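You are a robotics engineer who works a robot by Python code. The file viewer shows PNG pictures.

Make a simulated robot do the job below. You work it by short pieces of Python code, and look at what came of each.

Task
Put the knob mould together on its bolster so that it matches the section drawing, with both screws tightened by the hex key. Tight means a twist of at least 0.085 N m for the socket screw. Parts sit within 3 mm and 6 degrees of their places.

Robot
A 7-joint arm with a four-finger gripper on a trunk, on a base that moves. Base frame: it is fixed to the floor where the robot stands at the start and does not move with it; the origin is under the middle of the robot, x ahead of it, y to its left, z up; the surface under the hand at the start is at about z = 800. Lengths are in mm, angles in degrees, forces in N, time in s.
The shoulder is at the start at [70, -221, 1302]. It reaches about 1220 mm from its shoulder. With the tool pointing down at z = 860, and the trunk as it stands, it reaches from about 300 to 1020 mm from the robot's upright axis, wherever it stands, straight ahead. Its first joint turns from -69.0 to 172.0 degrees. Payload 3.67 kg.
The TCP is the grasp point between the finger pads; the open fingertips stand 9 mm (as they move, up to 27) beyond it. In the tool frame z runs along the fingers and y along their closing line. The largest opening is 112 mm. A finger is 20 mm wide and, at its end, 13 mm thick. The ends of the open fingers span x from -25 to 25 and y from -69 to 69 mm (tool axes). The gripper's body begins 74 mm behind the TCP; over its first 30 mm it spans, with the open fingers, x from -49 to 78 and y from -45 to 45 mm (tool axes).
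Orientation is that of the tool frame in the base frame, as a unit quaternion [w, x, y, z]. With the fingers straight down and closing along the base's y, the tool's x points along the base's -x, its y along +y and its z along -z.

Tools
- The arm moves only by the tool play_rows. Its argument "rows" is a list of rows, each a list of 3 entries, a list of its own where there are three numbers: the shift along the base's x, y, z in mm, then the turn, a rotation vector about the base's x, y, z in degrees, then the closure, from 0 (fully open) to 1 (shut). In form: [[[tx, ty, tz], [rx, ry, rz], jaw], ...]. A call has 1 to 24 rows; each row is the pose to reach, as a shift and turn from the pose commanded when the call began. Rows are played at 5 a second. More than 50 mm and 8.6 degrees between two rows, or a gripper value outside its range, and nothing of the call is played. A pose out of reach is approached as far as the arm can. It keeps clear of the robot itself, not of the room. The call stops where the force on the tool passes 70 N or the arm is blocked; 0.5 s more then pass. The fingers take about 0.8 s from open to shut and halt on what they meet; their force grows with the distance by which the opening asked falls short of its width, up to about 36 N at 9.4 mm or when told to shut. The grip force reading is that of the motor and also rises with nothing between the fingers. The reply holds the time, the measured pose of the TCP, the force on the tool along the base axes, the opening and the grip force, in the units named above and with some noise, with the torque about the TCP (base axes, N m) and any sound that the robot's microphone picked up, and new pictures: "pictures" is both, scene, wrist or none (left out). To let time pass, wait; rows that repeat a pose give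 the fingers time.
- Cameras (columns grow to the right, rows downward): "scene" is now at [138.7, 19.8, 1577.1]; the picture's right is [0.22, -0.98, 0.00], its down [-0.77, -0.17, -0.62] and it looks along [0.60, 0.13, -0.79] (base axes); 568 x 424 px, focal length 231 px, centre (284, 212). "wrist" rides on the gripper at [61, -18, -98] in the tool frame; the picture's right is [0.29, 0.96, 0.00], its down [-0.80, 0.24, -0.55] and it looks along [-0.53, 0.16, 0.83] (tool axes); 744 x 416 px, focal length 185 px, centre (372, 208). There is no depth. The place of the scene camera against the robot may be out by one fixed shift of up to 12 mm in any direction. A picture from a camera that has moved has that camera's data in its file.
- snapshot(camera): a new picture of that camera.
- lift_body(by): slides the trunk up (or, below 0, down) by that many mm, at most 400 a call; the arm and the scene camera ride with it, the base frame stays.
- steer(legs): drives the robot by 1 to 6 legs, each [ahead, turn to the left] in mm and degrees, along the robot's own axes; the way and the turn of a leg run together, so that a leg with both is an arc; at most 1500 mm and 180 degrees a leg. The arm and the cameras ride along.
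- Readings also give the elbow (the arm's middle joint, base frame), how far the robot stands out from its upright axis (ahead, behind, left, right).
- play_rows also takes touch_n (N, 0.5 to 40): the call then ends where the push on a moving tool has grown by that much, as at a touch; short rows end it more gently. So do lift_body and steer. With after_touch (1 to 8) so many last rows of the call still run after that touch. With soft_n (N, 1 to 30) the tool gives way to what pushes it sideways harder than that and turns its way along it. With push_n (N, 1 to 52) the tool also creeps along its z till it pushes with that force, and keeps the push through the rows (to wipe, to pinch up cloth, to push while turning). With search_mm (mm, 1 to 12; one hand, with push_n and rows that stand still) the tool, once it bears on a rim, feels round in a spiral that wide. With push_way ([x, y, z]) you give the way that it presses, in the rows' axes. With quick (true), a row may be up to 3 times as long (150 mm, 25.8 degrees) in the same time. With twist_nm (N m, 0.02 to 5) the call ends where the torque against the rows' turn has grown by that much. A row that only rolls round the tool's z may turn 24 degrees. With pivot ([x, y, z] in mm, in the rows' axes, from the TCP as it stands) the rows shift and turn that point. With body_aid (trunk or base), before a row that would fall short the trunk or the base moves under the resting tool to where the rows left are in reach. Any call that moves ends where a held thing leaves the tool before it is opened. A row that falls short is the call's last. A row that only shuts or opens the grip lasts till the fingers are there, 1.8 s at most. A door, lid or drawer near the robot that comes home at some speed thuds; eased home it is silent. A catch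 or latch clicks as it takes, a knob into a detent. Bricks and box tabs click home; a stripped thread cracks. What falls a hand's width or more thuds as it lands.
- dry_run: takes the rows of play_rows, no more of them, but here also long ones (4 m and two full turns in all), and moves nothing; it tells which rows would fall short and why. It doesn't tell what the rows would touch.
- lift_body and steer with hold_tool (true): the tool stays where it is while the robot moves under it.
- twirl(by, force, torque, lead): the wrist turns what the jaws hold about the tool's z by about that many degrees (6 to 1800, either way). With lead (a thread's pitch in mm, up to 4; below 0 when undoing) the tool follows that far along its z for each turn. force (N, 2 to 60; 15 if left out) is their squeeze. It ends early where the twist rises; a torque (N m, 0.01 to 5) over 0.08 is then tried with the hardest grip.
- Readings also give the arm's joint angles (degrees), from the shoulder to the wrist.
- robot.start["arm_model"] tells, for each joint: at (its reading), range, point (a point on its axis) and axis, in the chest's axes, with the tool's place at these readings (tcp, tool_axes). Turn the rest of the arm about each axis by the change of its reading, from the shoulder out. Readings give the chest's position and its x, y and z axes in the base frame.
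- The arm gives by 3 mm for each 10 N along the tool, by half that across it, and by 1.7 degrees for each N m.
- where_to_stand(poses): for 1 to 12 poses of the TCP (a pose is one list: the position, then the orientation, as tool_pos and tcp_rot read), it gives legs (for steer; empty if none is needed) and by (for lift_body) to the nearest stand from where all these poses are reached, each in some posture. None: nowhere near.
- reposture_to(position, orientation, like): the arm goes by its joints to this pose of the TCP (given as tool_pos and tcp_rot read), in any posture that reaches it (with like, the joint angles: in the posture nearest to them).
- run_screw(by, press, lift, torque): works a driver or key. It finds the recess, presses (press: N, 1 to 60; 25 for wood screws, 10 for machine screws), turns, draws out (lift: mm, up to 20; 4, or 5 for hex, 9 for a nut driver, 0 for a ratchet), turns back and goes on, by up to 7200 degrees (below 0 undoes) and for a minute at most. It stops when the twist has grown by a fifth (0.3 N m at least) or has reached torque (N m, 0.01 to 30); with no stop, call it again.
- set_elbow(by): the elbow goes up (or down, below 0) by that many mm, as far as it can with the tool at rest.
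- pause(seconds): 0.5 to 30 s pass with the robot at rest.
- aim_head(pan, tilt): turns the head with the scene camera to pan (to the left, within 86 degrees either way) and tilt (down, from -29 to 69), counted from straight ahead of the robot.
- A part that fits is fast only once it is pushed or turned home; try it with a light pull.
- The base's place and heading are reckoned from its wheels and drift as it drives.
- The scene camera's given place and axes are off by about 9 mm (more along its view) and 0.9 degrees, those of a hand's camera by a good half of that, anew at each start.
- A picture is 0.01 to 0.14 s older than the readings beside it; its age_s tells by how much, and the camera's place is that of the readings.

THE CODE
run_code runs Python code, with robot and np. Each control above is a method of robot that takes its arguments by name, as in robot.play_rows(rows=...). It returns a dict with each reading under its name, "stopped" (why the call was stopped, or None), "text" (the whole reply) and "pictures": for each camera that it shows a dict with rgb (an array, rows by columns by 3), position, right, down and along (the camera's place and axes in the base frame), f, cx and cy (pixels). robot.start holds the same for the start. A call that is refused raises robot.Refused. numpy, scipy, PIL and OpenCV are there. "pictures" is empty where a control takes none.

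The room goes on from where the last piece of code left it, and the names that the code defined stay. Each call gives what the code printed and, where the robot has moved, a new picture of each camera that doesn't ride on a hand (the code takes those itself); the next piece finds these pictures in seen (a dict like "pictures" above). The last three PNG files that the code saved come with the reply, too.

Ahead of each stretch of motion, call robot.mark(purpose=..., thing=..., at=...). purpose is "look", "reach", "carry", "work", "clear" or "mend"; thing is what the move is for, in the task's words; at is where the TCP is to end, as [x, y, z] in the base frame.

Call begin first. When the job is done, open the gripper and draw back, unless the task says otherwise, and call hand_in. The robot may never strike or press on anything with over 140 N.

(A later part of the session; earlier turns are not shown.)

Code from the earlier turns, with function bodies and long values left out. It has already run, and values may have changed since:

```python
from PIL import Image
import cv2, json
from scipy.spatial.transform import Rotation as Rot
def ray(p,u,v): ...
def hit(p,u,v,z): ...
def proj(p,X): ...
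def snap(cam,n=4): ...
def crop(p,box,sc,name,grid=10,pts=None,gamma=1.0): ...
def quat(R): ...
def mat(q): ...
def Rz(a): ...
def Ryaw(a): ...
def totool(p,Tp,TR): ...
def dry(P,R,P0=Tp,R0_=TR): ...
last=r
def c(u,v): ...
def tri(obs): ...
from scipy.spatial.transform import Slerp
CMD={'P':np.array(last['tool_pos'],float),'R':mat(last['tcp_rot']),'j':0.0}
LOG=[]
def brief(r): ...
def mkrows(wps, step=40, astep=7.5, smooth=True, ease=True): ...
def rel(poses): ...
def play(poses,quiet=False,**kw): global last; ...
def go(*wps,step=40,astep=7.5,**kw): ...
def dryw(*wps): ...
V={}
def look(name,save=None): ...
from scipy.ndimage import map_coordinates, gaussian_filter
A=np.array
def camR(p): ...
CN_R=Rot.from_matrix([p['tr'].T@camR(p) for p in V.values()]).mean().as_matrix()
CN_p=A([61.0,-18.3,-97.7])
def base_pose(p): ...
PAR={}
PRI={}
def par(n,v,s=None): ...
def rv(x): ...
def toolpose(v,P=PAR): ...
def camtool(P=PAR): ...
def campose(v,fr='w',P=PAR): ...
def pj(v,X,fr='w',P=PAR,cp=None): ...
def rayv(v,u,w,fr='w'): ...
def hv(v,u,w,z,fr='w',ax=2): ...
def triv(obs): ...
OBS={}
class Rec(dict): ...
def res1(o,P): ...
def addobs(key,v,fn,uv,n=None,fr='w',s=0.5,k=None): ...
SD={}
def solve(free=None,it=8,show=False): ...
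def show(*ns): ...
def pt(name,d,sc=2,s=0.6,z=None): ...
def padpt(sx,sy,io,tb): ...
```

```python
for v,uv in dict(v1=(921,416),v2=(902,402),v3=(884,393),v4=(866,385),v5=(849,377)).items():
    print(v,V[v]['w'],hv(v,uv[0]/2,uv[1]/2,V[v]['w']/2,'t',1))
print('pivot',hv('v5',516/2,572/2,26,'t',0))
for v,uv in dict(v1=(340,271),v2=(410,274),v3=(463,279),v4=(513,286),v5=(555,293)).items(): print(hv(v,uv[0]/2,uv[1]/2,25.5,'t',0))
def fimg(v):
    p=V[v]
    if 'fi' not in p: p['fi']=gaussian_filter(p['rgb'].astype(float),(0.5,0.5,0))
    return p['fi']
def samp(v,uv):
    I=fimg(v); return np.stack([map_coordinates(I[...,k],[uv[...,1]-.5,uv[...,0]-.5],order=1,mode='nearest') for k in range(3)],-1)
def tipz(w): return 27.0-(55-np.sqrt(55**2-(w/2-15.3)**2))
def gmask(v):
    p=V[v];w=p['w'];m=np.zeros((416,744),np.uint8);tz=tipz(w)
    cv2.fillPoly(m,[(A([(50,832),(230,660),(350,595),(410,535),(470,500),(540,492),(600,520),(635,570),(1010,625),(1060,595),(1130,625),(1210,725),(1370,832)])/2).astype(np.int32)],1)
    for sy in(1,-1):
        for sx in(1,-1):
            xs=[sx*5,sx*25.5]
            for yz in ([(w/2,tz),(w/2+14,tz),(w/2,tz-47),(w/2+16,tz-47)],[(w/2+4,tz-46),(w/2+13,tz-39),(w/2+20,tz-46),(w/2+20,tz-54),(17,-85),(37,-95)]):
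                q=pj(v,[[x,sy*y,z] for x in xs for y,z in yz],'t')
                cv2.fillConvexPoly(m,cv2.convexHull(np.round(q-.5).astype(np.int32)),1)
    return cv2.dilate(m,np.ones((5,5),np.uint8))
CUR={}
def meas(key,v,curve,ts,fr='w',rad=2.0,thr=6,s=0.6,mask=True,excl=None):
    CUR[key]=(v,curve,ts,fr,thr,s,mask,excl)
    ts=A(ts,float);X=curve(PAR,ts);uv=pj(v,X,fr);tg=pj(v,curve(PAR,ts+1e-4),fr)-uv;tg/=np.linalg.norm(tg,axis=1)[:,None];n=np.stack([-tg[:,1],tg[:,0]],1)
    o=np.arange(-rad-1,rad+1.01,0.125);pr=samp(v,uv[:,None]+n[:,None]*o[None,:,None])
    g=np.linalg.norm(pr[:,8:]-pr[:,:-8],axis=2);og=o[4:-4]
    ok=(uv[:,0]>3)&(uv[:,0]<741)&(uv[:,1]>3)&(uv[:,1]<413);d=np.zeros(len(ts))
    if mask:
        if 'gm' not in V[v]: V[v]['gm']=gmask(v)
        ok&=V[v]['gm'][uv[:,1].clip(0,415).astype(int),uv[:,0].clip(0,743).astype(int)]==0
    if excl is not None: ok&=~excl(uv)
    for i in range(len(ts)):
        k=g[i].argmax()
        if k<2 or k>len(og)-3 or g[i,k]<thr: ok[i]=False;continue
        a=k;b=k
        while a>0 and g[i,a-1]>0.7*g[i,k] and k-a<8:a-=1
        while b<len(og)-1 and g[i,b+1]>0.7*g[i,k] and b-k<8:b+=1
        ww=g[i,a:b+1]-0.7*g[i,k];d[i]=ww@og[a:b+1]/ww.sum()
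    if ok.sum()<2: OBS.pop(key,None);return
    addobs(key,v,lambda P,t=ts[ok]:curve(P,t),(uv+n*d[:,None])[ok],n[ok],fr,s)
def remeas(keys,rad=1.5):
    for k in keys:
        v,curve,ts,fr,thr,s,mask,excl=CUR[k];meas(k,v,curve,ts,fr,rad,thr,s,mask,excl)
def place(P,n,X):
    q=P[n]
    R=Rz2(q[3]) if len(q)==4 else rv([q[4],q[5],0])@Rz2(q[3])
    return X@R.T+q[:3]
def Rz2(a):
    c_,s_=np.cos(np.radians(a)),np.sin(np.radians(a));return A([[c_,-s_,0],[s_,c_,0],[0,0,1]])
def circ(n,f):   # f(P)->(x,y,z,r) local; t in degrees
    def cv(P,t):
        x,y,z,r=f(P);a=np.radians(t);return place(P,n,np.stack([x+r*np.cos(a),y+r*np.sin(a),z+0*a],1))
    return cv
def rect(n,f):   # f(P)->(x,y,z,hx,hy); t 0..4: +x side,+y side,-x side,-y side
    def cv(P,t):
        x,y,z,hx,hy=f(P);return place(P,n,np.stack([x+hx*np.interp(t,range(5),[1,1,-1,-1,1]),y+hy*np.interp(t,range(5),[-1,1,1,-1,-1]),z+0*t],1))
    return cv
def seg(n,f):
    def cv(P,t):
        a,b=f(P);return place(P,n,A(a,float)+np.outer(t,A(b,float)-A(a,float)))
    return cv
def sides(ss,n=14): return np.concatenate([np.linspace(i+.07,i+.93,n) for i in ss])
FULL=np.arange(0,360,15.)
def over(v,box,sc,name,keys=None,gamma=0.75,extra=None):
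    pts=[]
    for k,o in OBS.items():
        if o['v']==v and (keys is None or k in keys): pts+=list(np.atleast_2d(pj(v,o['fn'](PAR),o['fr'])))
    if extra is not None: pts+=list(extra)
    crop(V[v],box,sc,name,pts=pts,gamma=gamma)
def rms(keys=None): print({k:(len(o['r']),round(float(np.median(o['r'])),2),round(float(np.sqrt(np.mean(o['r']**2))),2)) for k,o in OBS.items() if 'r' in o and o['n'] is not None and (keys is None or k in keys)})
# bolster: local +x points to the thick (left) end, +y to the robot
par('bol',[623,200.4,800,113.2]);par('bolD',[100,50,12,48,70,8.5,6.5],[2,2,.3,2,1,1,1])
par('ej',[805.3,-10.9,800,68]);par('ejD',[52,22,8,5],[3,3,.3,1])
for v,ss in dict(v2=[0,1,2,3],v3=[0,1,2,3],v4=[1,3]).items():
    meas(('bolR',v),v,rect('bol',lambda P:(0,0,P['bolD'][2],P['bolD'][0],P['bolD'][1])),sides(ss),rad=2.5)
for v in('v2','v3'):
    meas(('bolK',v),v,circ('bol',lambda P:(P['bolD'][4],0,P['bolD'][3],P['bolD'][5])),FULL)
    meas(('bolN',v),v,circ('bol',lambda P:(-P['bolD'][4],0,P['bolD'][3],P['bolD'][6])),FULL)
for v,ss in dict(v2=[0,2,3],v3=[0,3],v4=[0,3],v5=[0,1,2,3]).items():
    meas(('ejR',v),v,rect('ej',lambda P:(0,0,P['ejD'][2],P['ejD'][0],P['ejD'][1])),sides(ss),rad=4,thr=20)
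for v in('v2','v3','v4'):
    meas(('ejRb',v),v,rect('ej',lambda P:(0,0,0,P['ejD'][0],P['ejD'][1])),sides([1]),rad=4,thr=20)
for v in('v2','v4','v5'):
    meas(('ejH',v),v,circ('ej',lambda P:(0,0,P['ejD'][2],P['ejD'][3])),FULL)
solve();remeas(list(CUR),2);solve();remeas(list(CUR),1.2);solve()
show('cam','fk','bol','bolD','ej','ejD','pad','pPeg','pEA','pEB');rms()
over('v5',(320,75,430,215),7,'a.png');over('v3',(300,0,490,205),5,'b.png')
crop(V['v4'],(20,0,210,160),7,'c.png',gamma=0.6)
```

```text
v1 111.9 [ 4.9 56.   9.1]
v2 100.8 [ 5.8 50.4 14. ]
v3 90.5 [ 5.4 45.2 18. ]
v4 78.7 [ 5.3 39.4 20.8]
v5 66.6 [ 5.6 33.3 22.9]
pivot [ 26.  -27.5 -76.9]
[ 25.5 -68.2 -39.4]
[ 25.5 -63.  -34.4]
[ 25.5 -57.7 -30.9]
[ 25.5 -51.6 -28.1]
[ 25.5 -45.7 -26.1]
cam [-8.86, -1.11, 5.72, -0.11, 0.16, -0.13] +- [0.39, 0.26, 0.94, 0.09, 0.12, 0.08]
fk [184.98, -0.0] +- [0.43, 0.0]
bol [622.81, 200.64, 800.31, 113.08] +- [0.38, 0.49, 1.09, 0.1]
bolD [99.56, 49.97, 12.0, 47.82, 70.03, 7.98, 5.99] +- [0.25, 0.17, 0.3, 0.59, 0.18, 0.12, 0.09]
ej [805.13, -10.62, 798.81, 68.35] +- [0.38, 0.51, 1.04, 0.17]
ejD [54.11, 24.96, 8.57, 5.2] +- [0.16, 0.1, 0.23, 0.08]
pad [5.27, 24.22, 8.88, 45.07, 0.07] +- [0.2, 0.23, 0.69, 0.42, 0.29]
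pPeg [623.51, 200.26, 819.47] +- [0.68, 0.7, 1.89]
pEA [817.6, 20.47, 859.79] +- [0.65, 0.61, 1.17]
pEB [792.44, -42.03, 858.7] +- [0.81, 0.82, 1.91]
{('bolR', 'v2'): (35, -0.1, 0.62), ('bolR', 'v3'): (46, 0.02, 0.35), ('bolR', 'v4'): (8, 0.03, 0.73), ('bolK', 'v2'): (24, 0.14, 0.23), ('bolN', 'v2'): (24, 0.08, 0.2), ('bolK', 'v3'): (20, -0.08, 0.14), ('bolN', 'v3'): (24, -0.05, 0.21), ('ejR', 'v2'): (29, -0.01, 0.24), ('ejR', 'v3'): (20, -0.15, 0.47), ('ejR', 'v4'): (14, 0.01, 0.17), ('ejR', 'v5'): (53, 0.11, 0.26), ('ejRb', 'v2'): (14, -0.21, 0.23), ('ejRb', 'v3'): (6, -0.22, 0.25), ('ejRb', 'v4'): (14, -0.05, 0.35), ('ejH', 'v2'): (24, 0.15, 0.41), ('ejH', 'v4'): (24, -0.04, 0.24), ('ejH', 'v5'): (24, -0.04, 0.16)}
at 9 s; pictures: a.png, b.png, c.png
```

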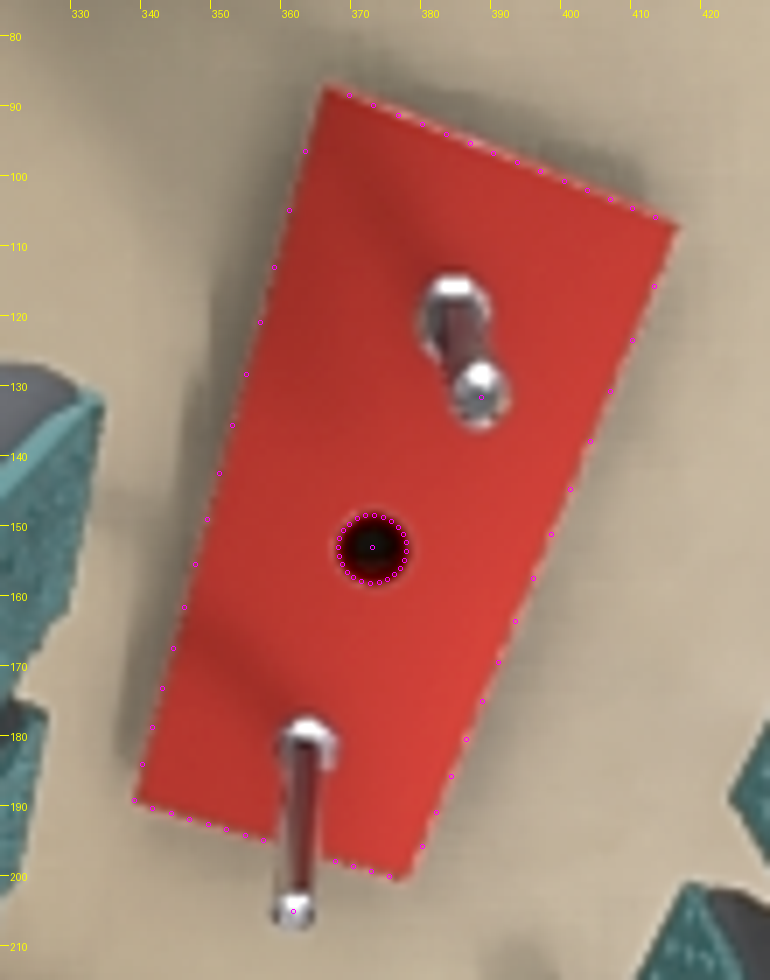

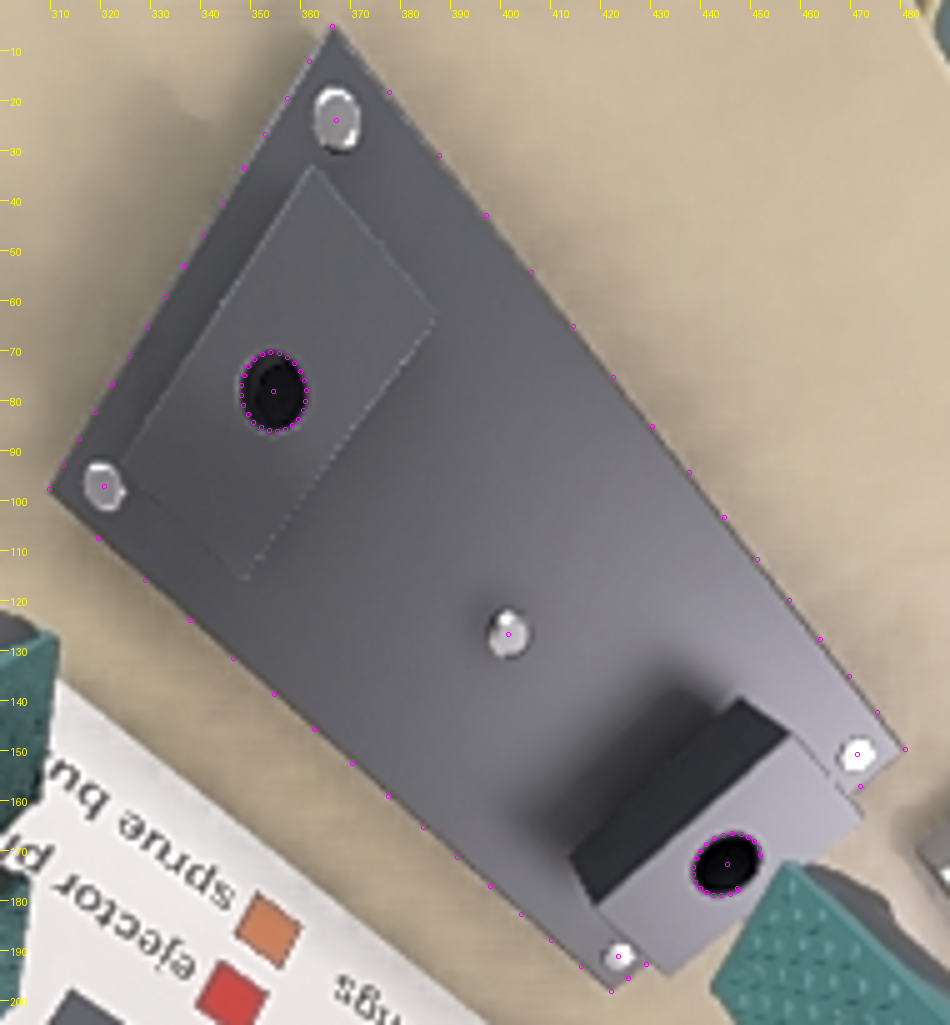

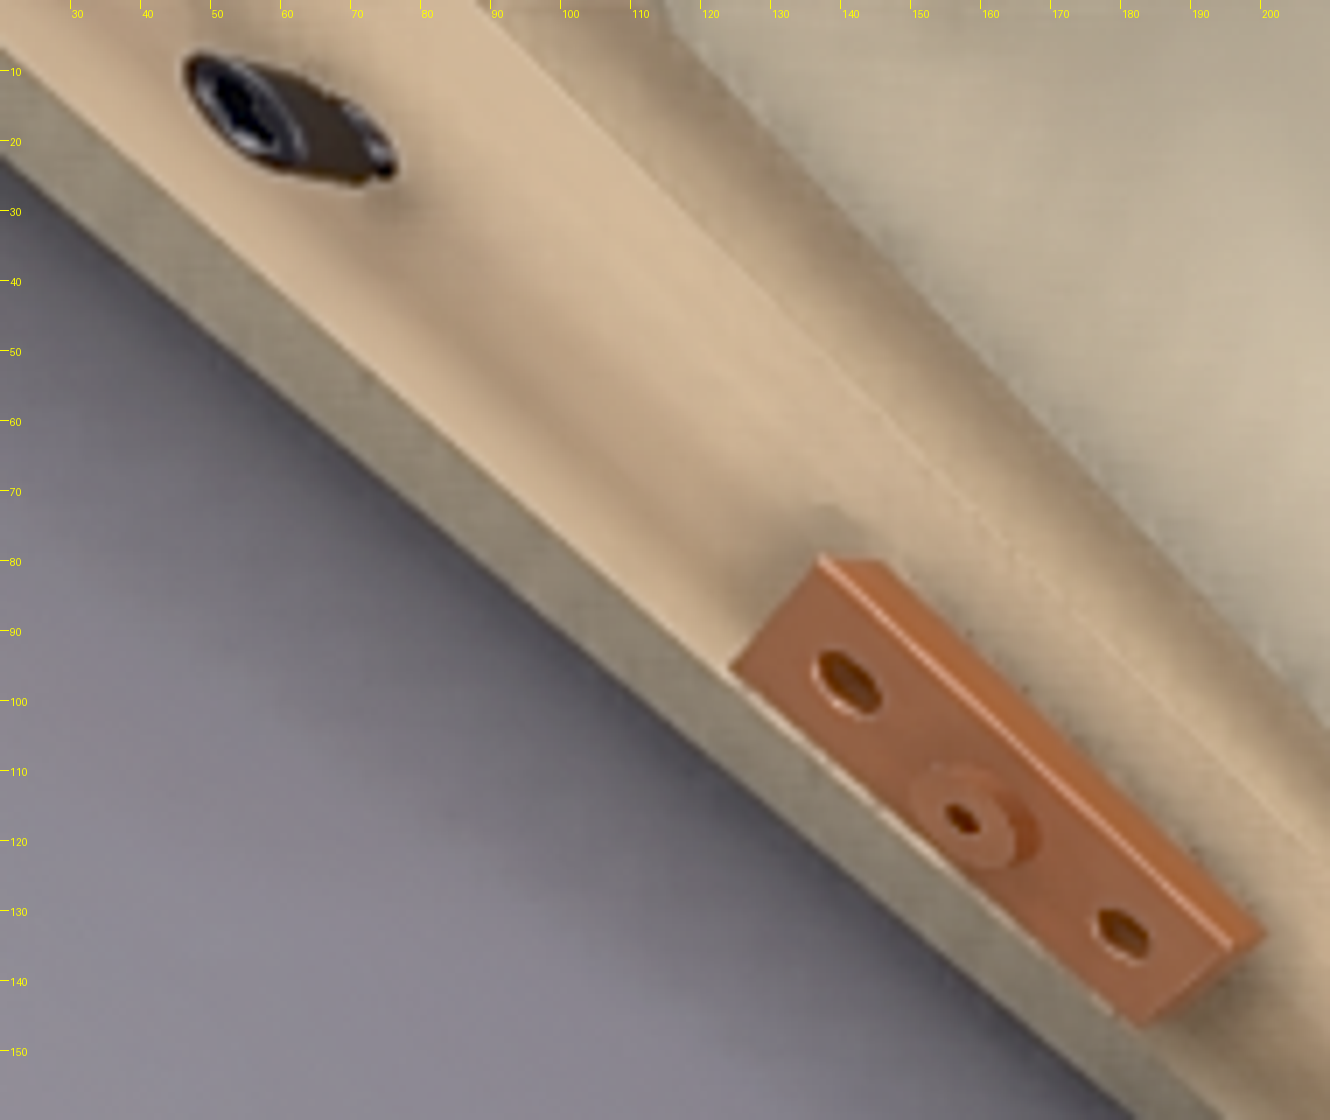

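```python
def tobol(X): return (A(X,float)-PAR['bol'][:3])@Rz2(PAR['bol'][3])
def B(x,y,z): return place(PAR,'bol',A([x,y,z],float))
print('riser corners',[tobol(hv('v3',u,w,848)) for u,w in((387.3,62.8),(362.5,33),(349,116),(458,146.5),(419,181))])
def J(w): return float(np.clip(1-w/112,0,1))
go(([805.1,-10.6,875],Ryaw(68.3),None),([805.1,-10.6,827.5],None,None),step=30); look('v6','a.png')
print('tip',hv('v6',849/2,377/2,V['v6']['w']/2,'t',1))
go((None,None,J(41))); look('v7','b.png')
```

```text
riser corners [array([-55.7,  28.4,  47.7]), array([-84.9,  28.6,  47.7]), array([-54.8, -28.3,  47.7]), array([54.5, 28.2, 47.7]), array([ 54.4, -28.1,  47.7])]
t 11.2 pos [804.9, -11.0, 827.4] cmd [805.1 -10.6 827.5] rerr [0.19, 0.13, 0.19] F [0.1, -0.3, 0.6] T [-0.01, 0.04, -0.03] w 66.6 gf 0.1 q [106.2, 34.5, 35.8, 108.0, -89.4, -43.5, 13.5] stop None
   > joints allow a turn about the tool's z of: [280.0, -180.0]
tip [ 5.6 33.3 22.8]
t 12.0 pos [803.9, -10.1, 826.3] cmd [805.1 -10.6 827.5] rerr [0.19, 0.13, 0.19] F [-0.1, -0.4, -0.1] T [0.01, -0.04, 0.01] w 50.1 gf 32.9 q [106.1, 34.4, 35.8, 108.0, -89.4, -43.4, 13.6] stop None
   > mean force: [0.29, 0.06, 0.14]
   > joints allow a turn about the tool's z of: [280.0, -180.0]
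at 12 s; pictures: scene, a.png, b.png
```

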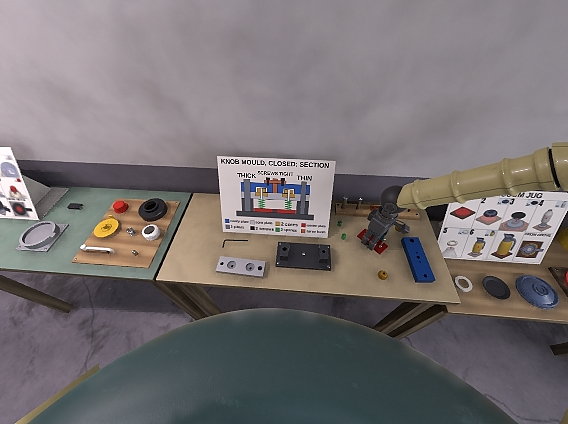

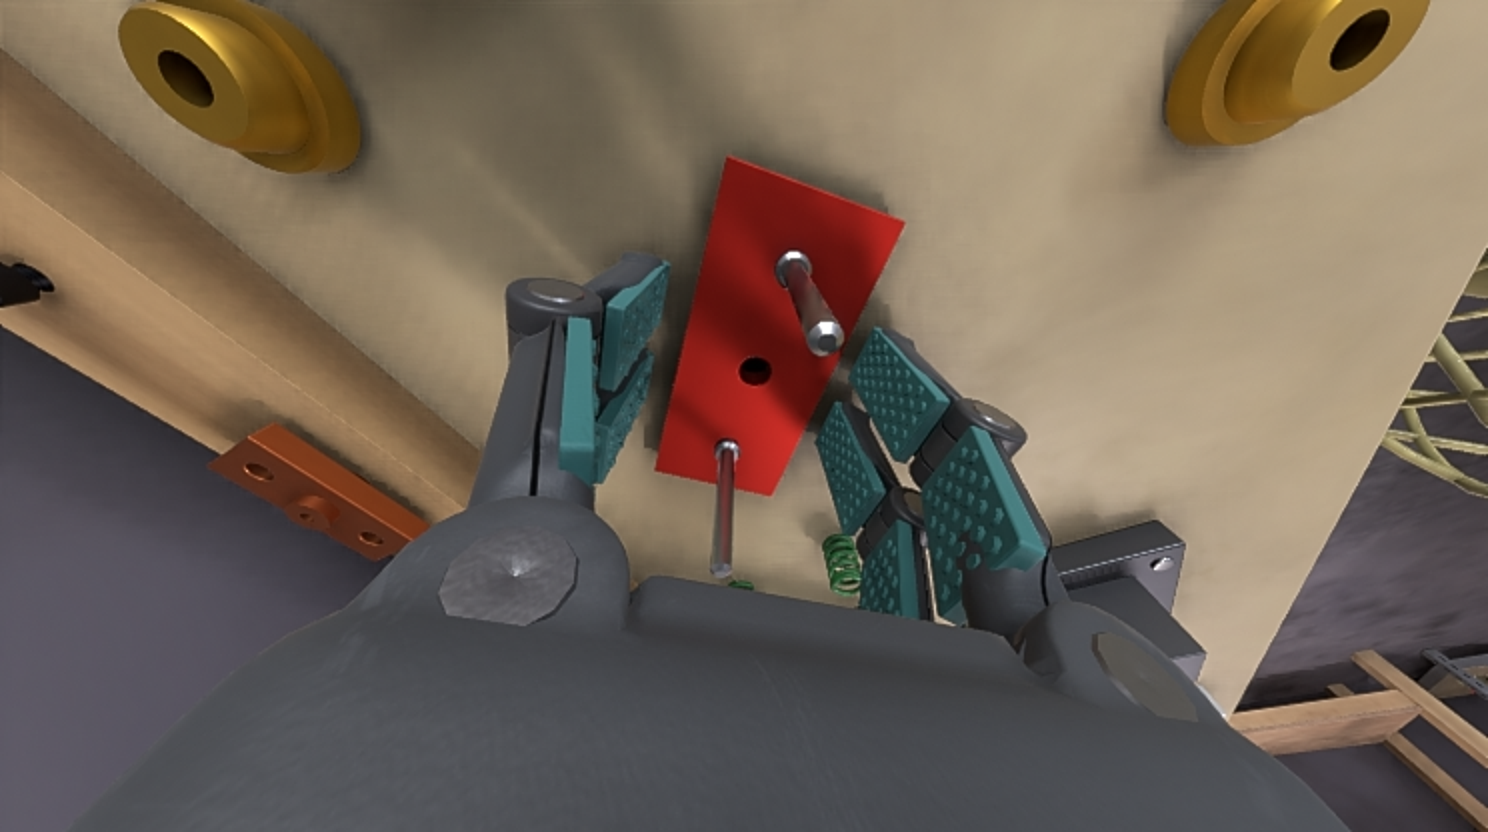

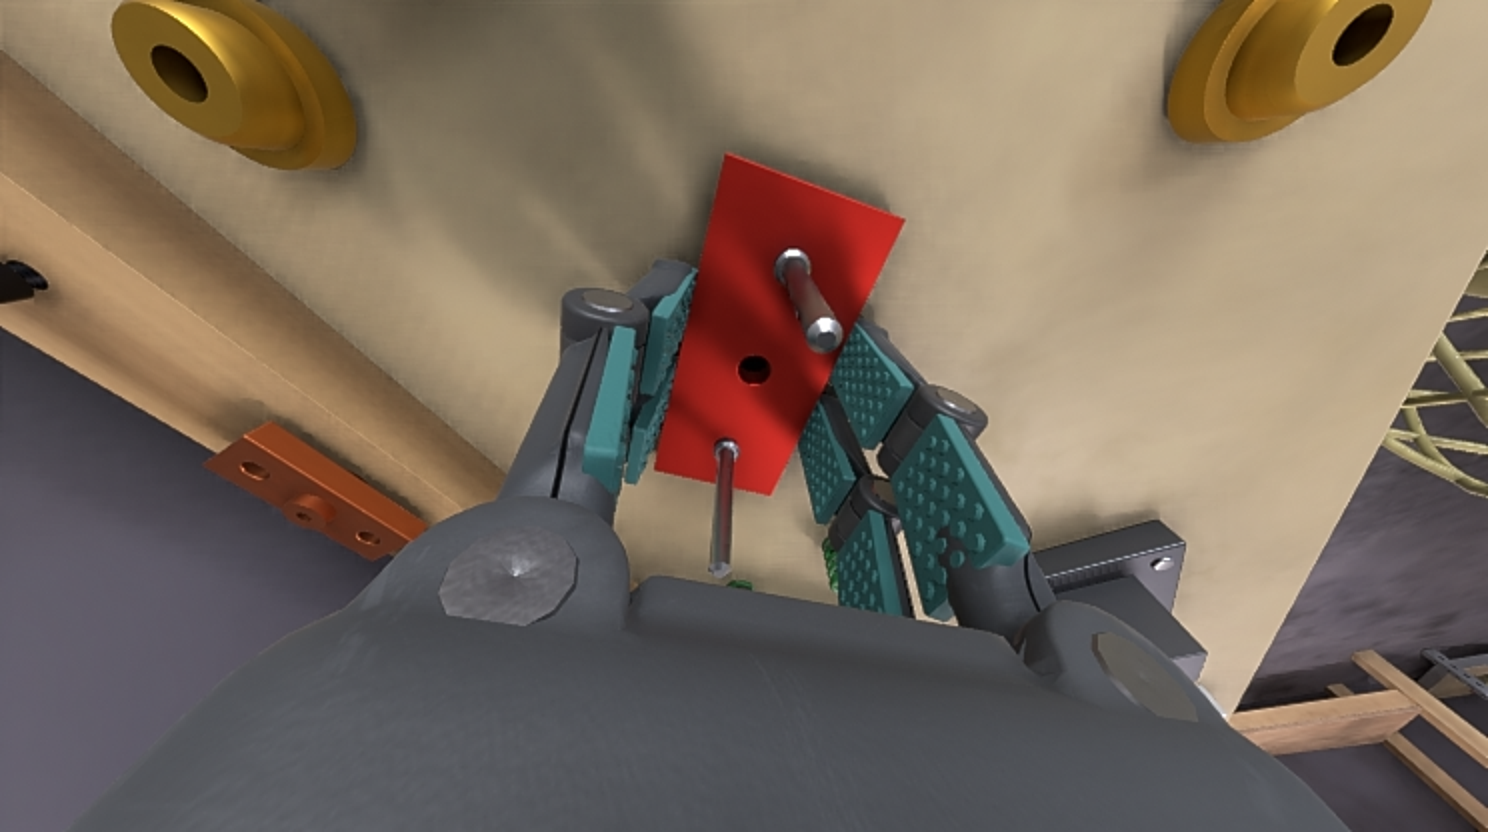

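```python
import time
def look(name,save=None,free=True,wait=0.8):
    time.sleep(wait)
    p=snap('wrist',6); p['cmd']=dict(CMD); p['tp']=np.array(last['tool_pos']); p['tr']=mat(last['tcp_rot']); p['w']=last['grip_width']; p['free']=free; V[name]=p
    if save: Image.fromarray(p['rgb']).resize((1488,832),Image.BICUBIC).save(save)
    return p
def tipz(w): return 26.0-0.93*(55-np.sqrt(55**2-(w/2-15.3)**2))
YB=PAR['bol'][3]
robot.mark(purpose='carry',thing='ejector plate',at=[622.8,200.6,839])
go(([800,-8,872],None,None),([700,85,897],Ryaw(92),None),([630,192,895],Ryaw(YB),None),([622.8,200.6,882],None,None))
look('v8','a.png')
par('ejT',[0,0,19,0,0,0],[5,5,5,3,2,2])
v='v8'
meas(('ejTR',v),v,rect('ejT',lambda P:(0,0,0,P['ejD'][0],P['ejD'][1])),sides([0,1,2,3]),'t',rad=3,thr=20)
meas(('ejTH',v),v,circ('ejT',lambda P:(0,0,0,P['ejD'][3])),FULL,'t')
addobs(('ejTp',v),v,lambda P:place(P,'ejT',A([34,0,-52.])),[412.8,169.5],fr='t')
def bolmeas(v,ss=(0,1,2,3),holes='KN',rad=3,excl=None):
    ks=[]
    if len(ss):
        meas(('bolR',v),v,rect('bol',lambda P:(0,0,P['bolD'][2],P['bolD'][0],P['bolD'][1])),sides(ss,20),rad=rad,thr=15,excl=excl);ks.append(('bolR',v))
    if 'K' in holes: meas(('bolK',v),v,circ('bol',lambda P:(P['bolD'][4],0,P['bolD'][3],P['bolD'][5])),FULL,rad=rad,excl=excl);ks.append(('bolK',v))
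    if 'N' in holes: meas(('bolN',v),v,circ('bol',lambda P:(-P['bolD'][4],0,P['bolD'][3],P['bolD'][6])),FULL,rad=rad,excl=excl);ks.append(('bolN',v))
    return ks
bolmeas(v,(1,2,3))
def keysof(v): return [k for k in CUR if k[1]==v]
solve(['ejT','@v8']);remeas(keysof(v),1.5);solve()
show('cam','bol','bolD','ejT','ejD','@v8');rms(keysof(v))
over(v,(270,0,520,310),4,'b.png')
```

```text
t 14.5 pos [622.1, 200.8, 883.7] cmd [622.8 200.6 882. ] rerr [0.0, 0.0, -0.08] F [0.4, -0.4, -1.7] T [0.01, 0.0, -0.06] w 50.1 gf 32.3 q [107.1, 12.6, 46.4, 117.9, -92.6, -47.6, 1.9] stop None
   > joints allow a turn about the tool's z of: [170.0, -170.0]
cam [-9.05, -1.07, 5.68, -0.09, 0.26, -0.16] +- [0.36, 0.24, 0.88, 0.08, 0.1, 0.07]
bol [622.57, 200.49, 800.59, 113.12] +- [0.26, 0.33, 1.01, 0.09]
bolD [99.42, 49.95, 12.0, 47.96, 70.07, 8.02, 6.12] +- [0.23, 0.16, 0.3, 0.56, 0.17, 0.11, 0.05]
ejT [0.56, 0.17, 18.36, -0.05, 0.28, 0.72] +- [0.29, 0.19, 0.91, 0.19, 0.23, 0.16]
ejD [54.15, 24.92, 8.59, 5.33] +- [0.14, 0.09, 0.22, 0.06]
@v8 [0.06, -0.01, -0.3, -0.04, -0.05, 0.0] +- [0.29, 0.27, 0.26, 0.09, 0.09, 0.08]
{('ejTR', 'v8'): (35, -0.06, 0.22), ('ejTH', 'v8'): (24, 0.24, 0.3), ('bolR', 'v8'): (29, 0.02, 0.18), ('bolK', 'v8'): (14, -0.08, 0.73), ('bolN', 'v8'): (24, -0.13, 0.19)}
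at 14 s; pictures: scene, a.png, b.png
```

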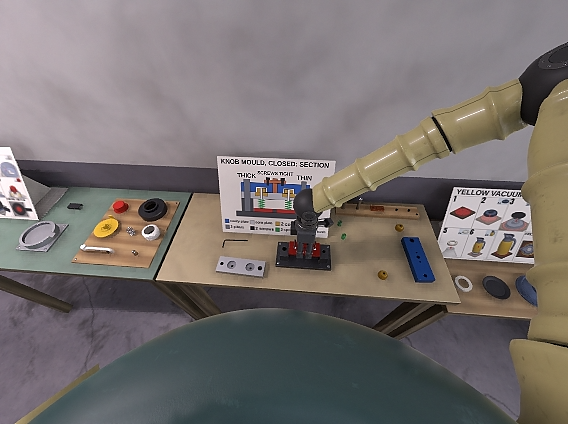

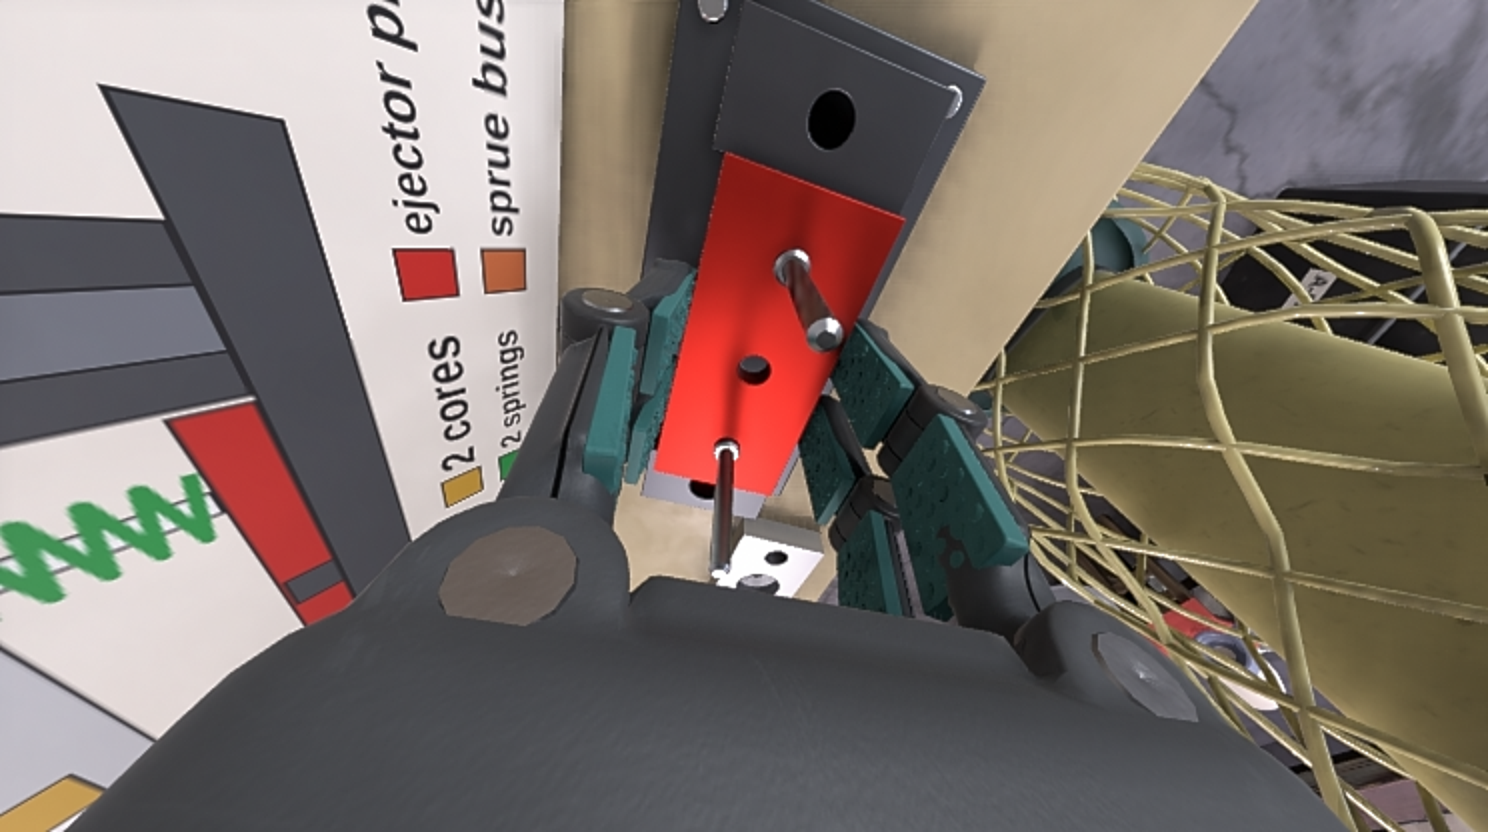

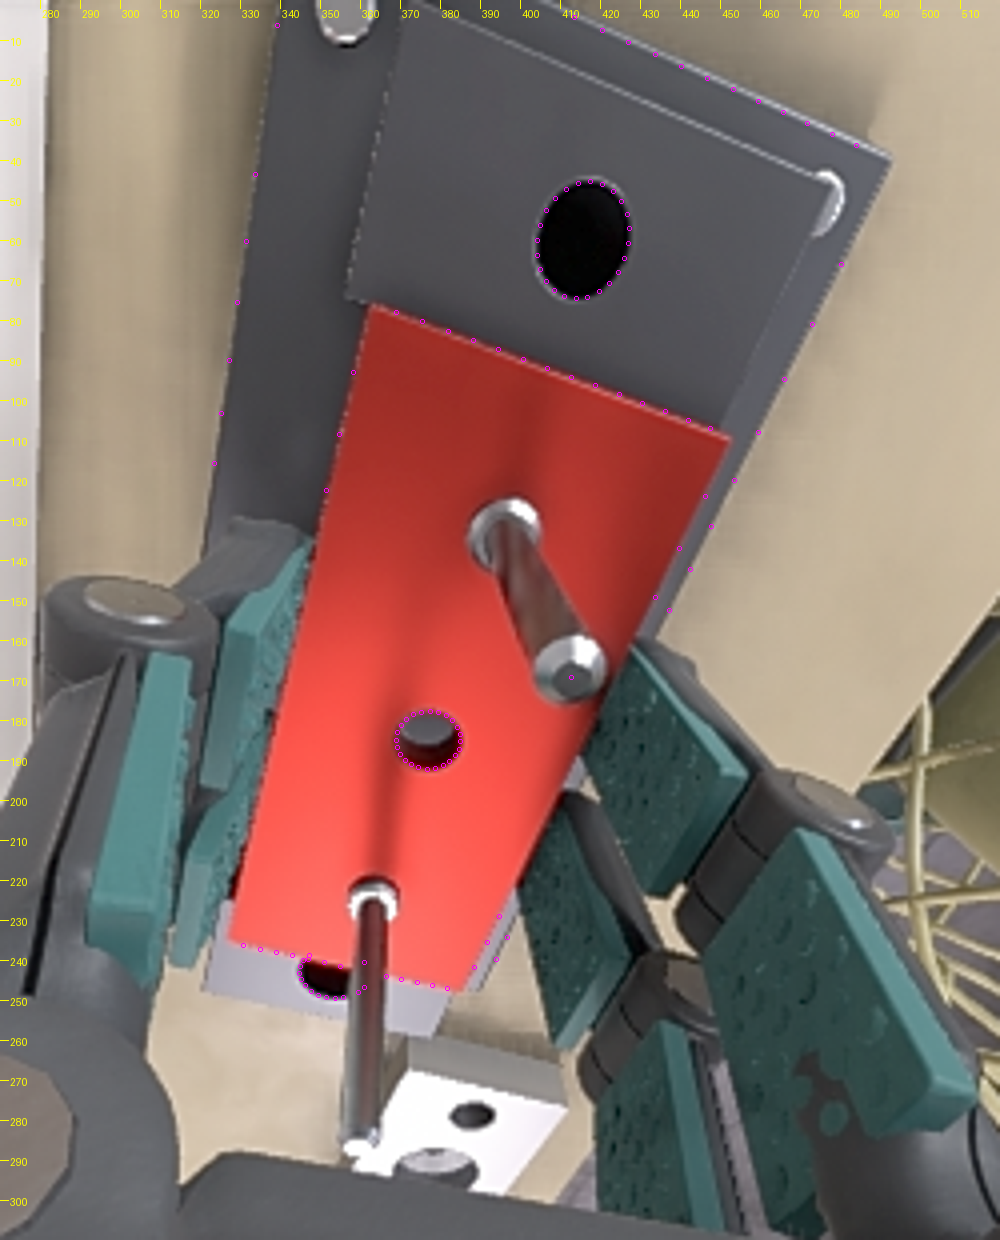

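```python
OBS.pop(('bolK','v8'));CUR.pop(('bolK','v8'));solve()
def W(v,X):
    t,R=toolpose(v);return t+A(X,float)@R.T
for x in(54,0,-54): print(np.round(tobol(W('v8',place(PAR,'ejT',A([x,0,8.])))),2).tolist())
e=W('v8',place(PAR,'ejT',A([0,0,8.])))-B(0,0,12); print(e)
P=CMD['P']-[e[0],e[1],0]
r=go(([P[0],P[1],877],None,None),([P[0],P[1],837.5],None,None),step=5,touch_n=5)
look('v9','a.png',free=False)
```

```text
[-54.92, -0.09, 56.45]
[-0.93, -0.16, 55.74]
[53.07, -0.23, 55.04]
[ 0.5 -0.8 43.7]
t 17.1 pos [622.0, 200.3, 842.3] cmd [622.  200.3 842.3] rerr [-0.16, -0.03, -0.08] F [0.7, -2.7, -1.2] T [-0.08, 0.03, 0.01] w 50.1 gf 32.6 q [103.8, 11.1, 44.6, 115.6, -95.9, -46.0, 3.6] stop stopped in row 10: the force on the tool changed by as much as was asked; the commanded pose now lies on the row's line, as far along as the tool got
   > joints allow a turn about the tool's z of: [170.0, -170.0]
   > stopped in row 10: the force on the tool changed by as much as was asked; the commanded pose now lies on the row's line, as far along as the tool got
at 17 s; pictures: scene, a.png
```

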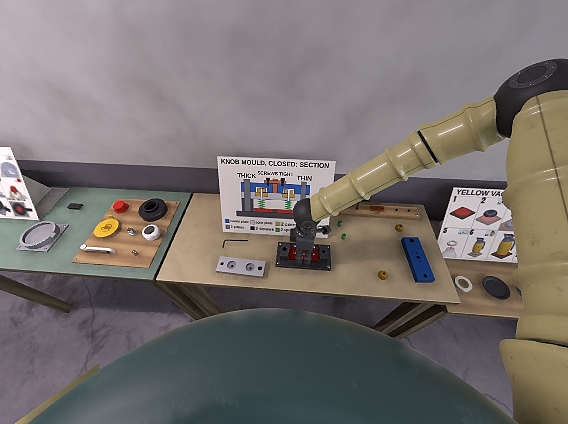

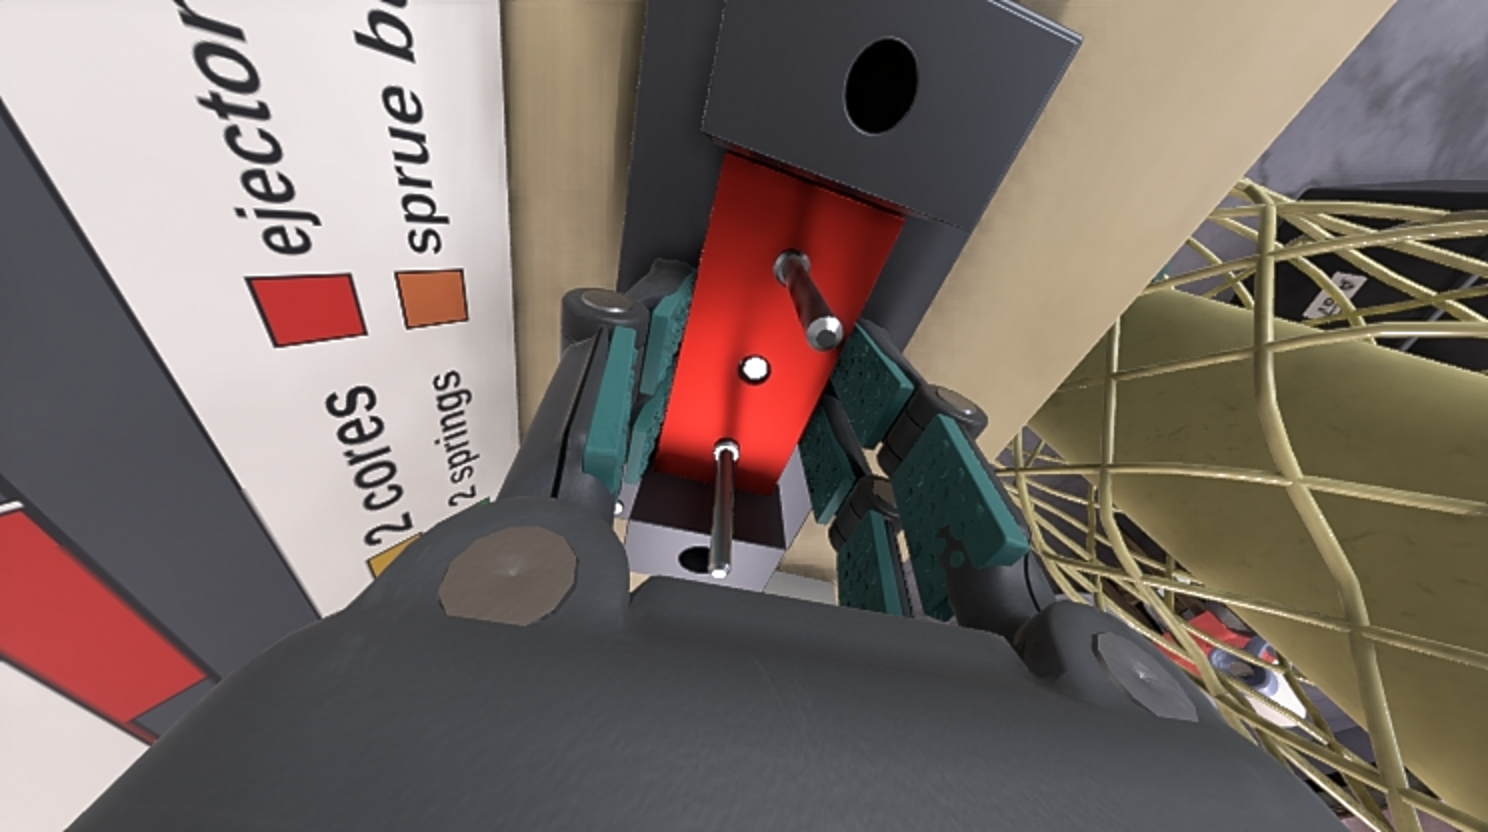

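```python
import re
CMD['P']=A([P[0],P[1],842.3])
def play(poses,quiet=False,**kw):
    global last
    for i in range(0,len(poses),24):
        ch=poses[i:i+24]
        r=robot.play_rows(rows=rel(ch),**kw); last=r
        if r['stopped'] or 'push_n' in kw or 'soft_n' in kw:
            m=re.search(r'row (\d+)',r['stopped'] or ''); tp=A(r['tool_pos'],float)
            if m and "on the row's line" in r['stopped']:
                k=int(m.group(1))-1; a=ch[k-1] if k>0 else (CMD['P'],CMD['R'],CMD['j']); b=ch[k]; d=b[0]-a[0]
                t=(tp-a[0])@d/max(d@d,1e-9); CMD['P']=a[0]+t*d; CMD['j']=b[2]
                if np.degrees(Rot.from_matrix(b[1]@a[1].T).magnitude())>0.3: CMD['R']=mat(r['tcp_rot'])
                else: CMD['R']=b[1].copy()
            else:
                CMD['P']=tp; CMD['j']=ch[-1][2]
                if np.degrees(Rot.from_matrix(ch[-1][1]@CMD['R'].T).magnitude())>0.01 or 'soft_n' in kw: CMD['R']=mat(r['tcp_rot'])
            LOG.append((None,r)); break
        CMD['P'],CMD['R'],CMD['j']=ch[-1][0].copy(),ch[-1][1].copy(),ch[-1][2]
        LOG.append((dict(CMD),r))
    if not quiet: brief(r)
    return r
v='v9'
print(V[v]['position']-V[v]['tr']@CN_p)
par('@v9',[0]*6,[1,1,2,.15,.15,.15])
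par('ris',[15,28],[.5,.5])
def rismeas(v,ss,end=-1,rad=3):
    meas(('ris%d'%end,v),v,rect('bol',lambda P:(end*P['bolD'][4],0,P['bolD'][3],P['ris'][0],P['ris'][1])),sides(ss,12),rad=rad,thr=8)
bolmeas(v,(3,),'N',rad=4);rismeas(v,(0,1,2),rad=4)
solve(['@v9']);remeas(keysof(v),2);solve()
show('@v9','ris','bol');rms(keysof(v));print(toolpose(v)[0])
for x in(54,0,-54): print(np.round(tobol(W(v,place(PAR,'ejT',A([x,0,8.])))),2).tolist())
over(v,(300,0,550,310),4,'b.png')
```

```text
[621.9 201.6 842.2]
@v9 [0.87, 0.31, -0.19, 0.07, -0.08, -0.02] +- [0.31, 0.32, 0.58, 0.15, 0.14, 0.13]
ris [15.08, 28.4] +- [0.12, 0.28]
bol [622.55, 200.3, 800.59, 113.14] +- [0.26, 0.33, 1.01, 0.09]
{('bolR', 'v9'): (4, 0.56, 0.75), ('bolN', 'v9'): (24, -0.12, 0.22), ('ris-1', 'v9'): (15, 0.0, 0.27)}
[622.8 201.3 842.1]
[-54.02, -0.45, 16.1]
[-0.03, -0.62, 15.3]
[53.97, -0.79, 14.51]
at 17 s; pictures: b.png
```

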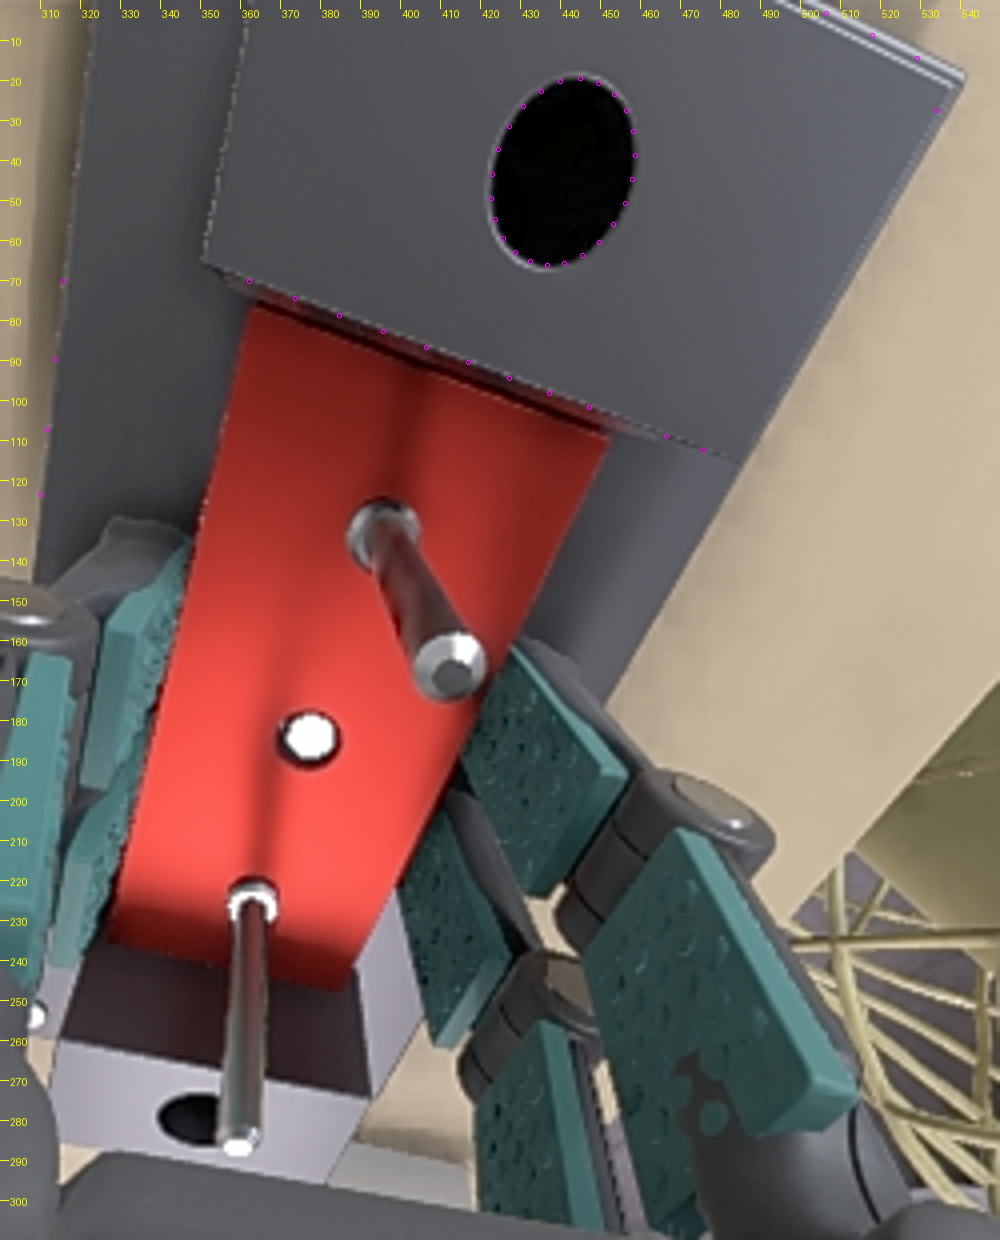

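```python
r=go((CMD['P']+[-0.2,-0.5,-5],None,None),step=2.5,touch_n=6)
look('v10',free=False)
def montage(items,name,sc=10,gamma=0.75):
    ims=[]
    for it in items:
        v,box=it[:2]; crop(V[v],box,sc,'tmp.png',grid=5,gamma=gamma,pts=it[2] if len(it)>2 else None); ims.append(Image.open('tmp.png').copy())
    M=Image.new('RGB',(sum(i.width for i in ims),max(i.height for i in ims)));x=0
    for i in ims: M.paste(i,(x,0));x+=i.width
    import os; os.remove('tmp.png'); M.save(name)
montage([('v3',(228,78,266,110)),('v4',(348,145,376,180)),('v5',(392,214,414,246)),('v6',(405,260,435,302))],'a.png',sc=12)
montage([('v4',(315,178,342,208)),('v5',(355,234,380,265)),('v2',(145,125,185,190))],'b.png',sc=14)
print('draw corner',hv('v4',388.5,196.5,800),tobol(hv('v4',388.5,196.5,800)),tobol(hv('v4',291,245,800)))
for v,u,w in(('v4',339,288),('v2',14,415),('v3',137,302),('v5',403,301)):
    c,d=rayv(v,u,w);cb=tobol(c);db=d@Rz2(PAR['bol'][3]);print(v,[cb+db*(x-cb[0])/db[0] for x in(-90,-95)])
```

```text
t 18.2 pos [622.0, 200.3, 842.3] cmd [622.3 201.4 842.2] rerr [-0.16, -0.03, -0.08] F [-0.1, -2.7, -1.1] T [-0.02, 0.02, -0.01] w 50.1 gf 32.3 q [103.9, 11.0, 44.4, 115.6, -95.9, -45.9, 3.6] stop stopped in row 3: the force on the tool changed by as much as was asked; the commanded pose now lies on the row's line, as far along as the tool got
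   > joints allow a turn about the tool's z of: [170.0, -170.0]
   > stopped in row 3: the force on the tool changed by as much as was asked; the commanded pose now lies on the row's line, as far along as the tool got
draw corner [740.1 150.8 800. ] [-91.7 -88.7  -0.6] [ -91.  -279.3   -0.6]
v4 [array([ -90. , -156.6,  121.2]), array([ -95. , -152.3,  125.5])]
v2 [array([ -90. , -233.8,  258.7]), array([ -95. , -241.3,  257.9])]
v3 [array([ -90. , -181.1,  190.4]), array([ -95. , -207.5,  181. ])]
v5 [array([ -90. , -127.5,   67.9]), array([ -95. , -126.1,   70.8])]
at 18 s; pictures: scene, a.png, b.png
```

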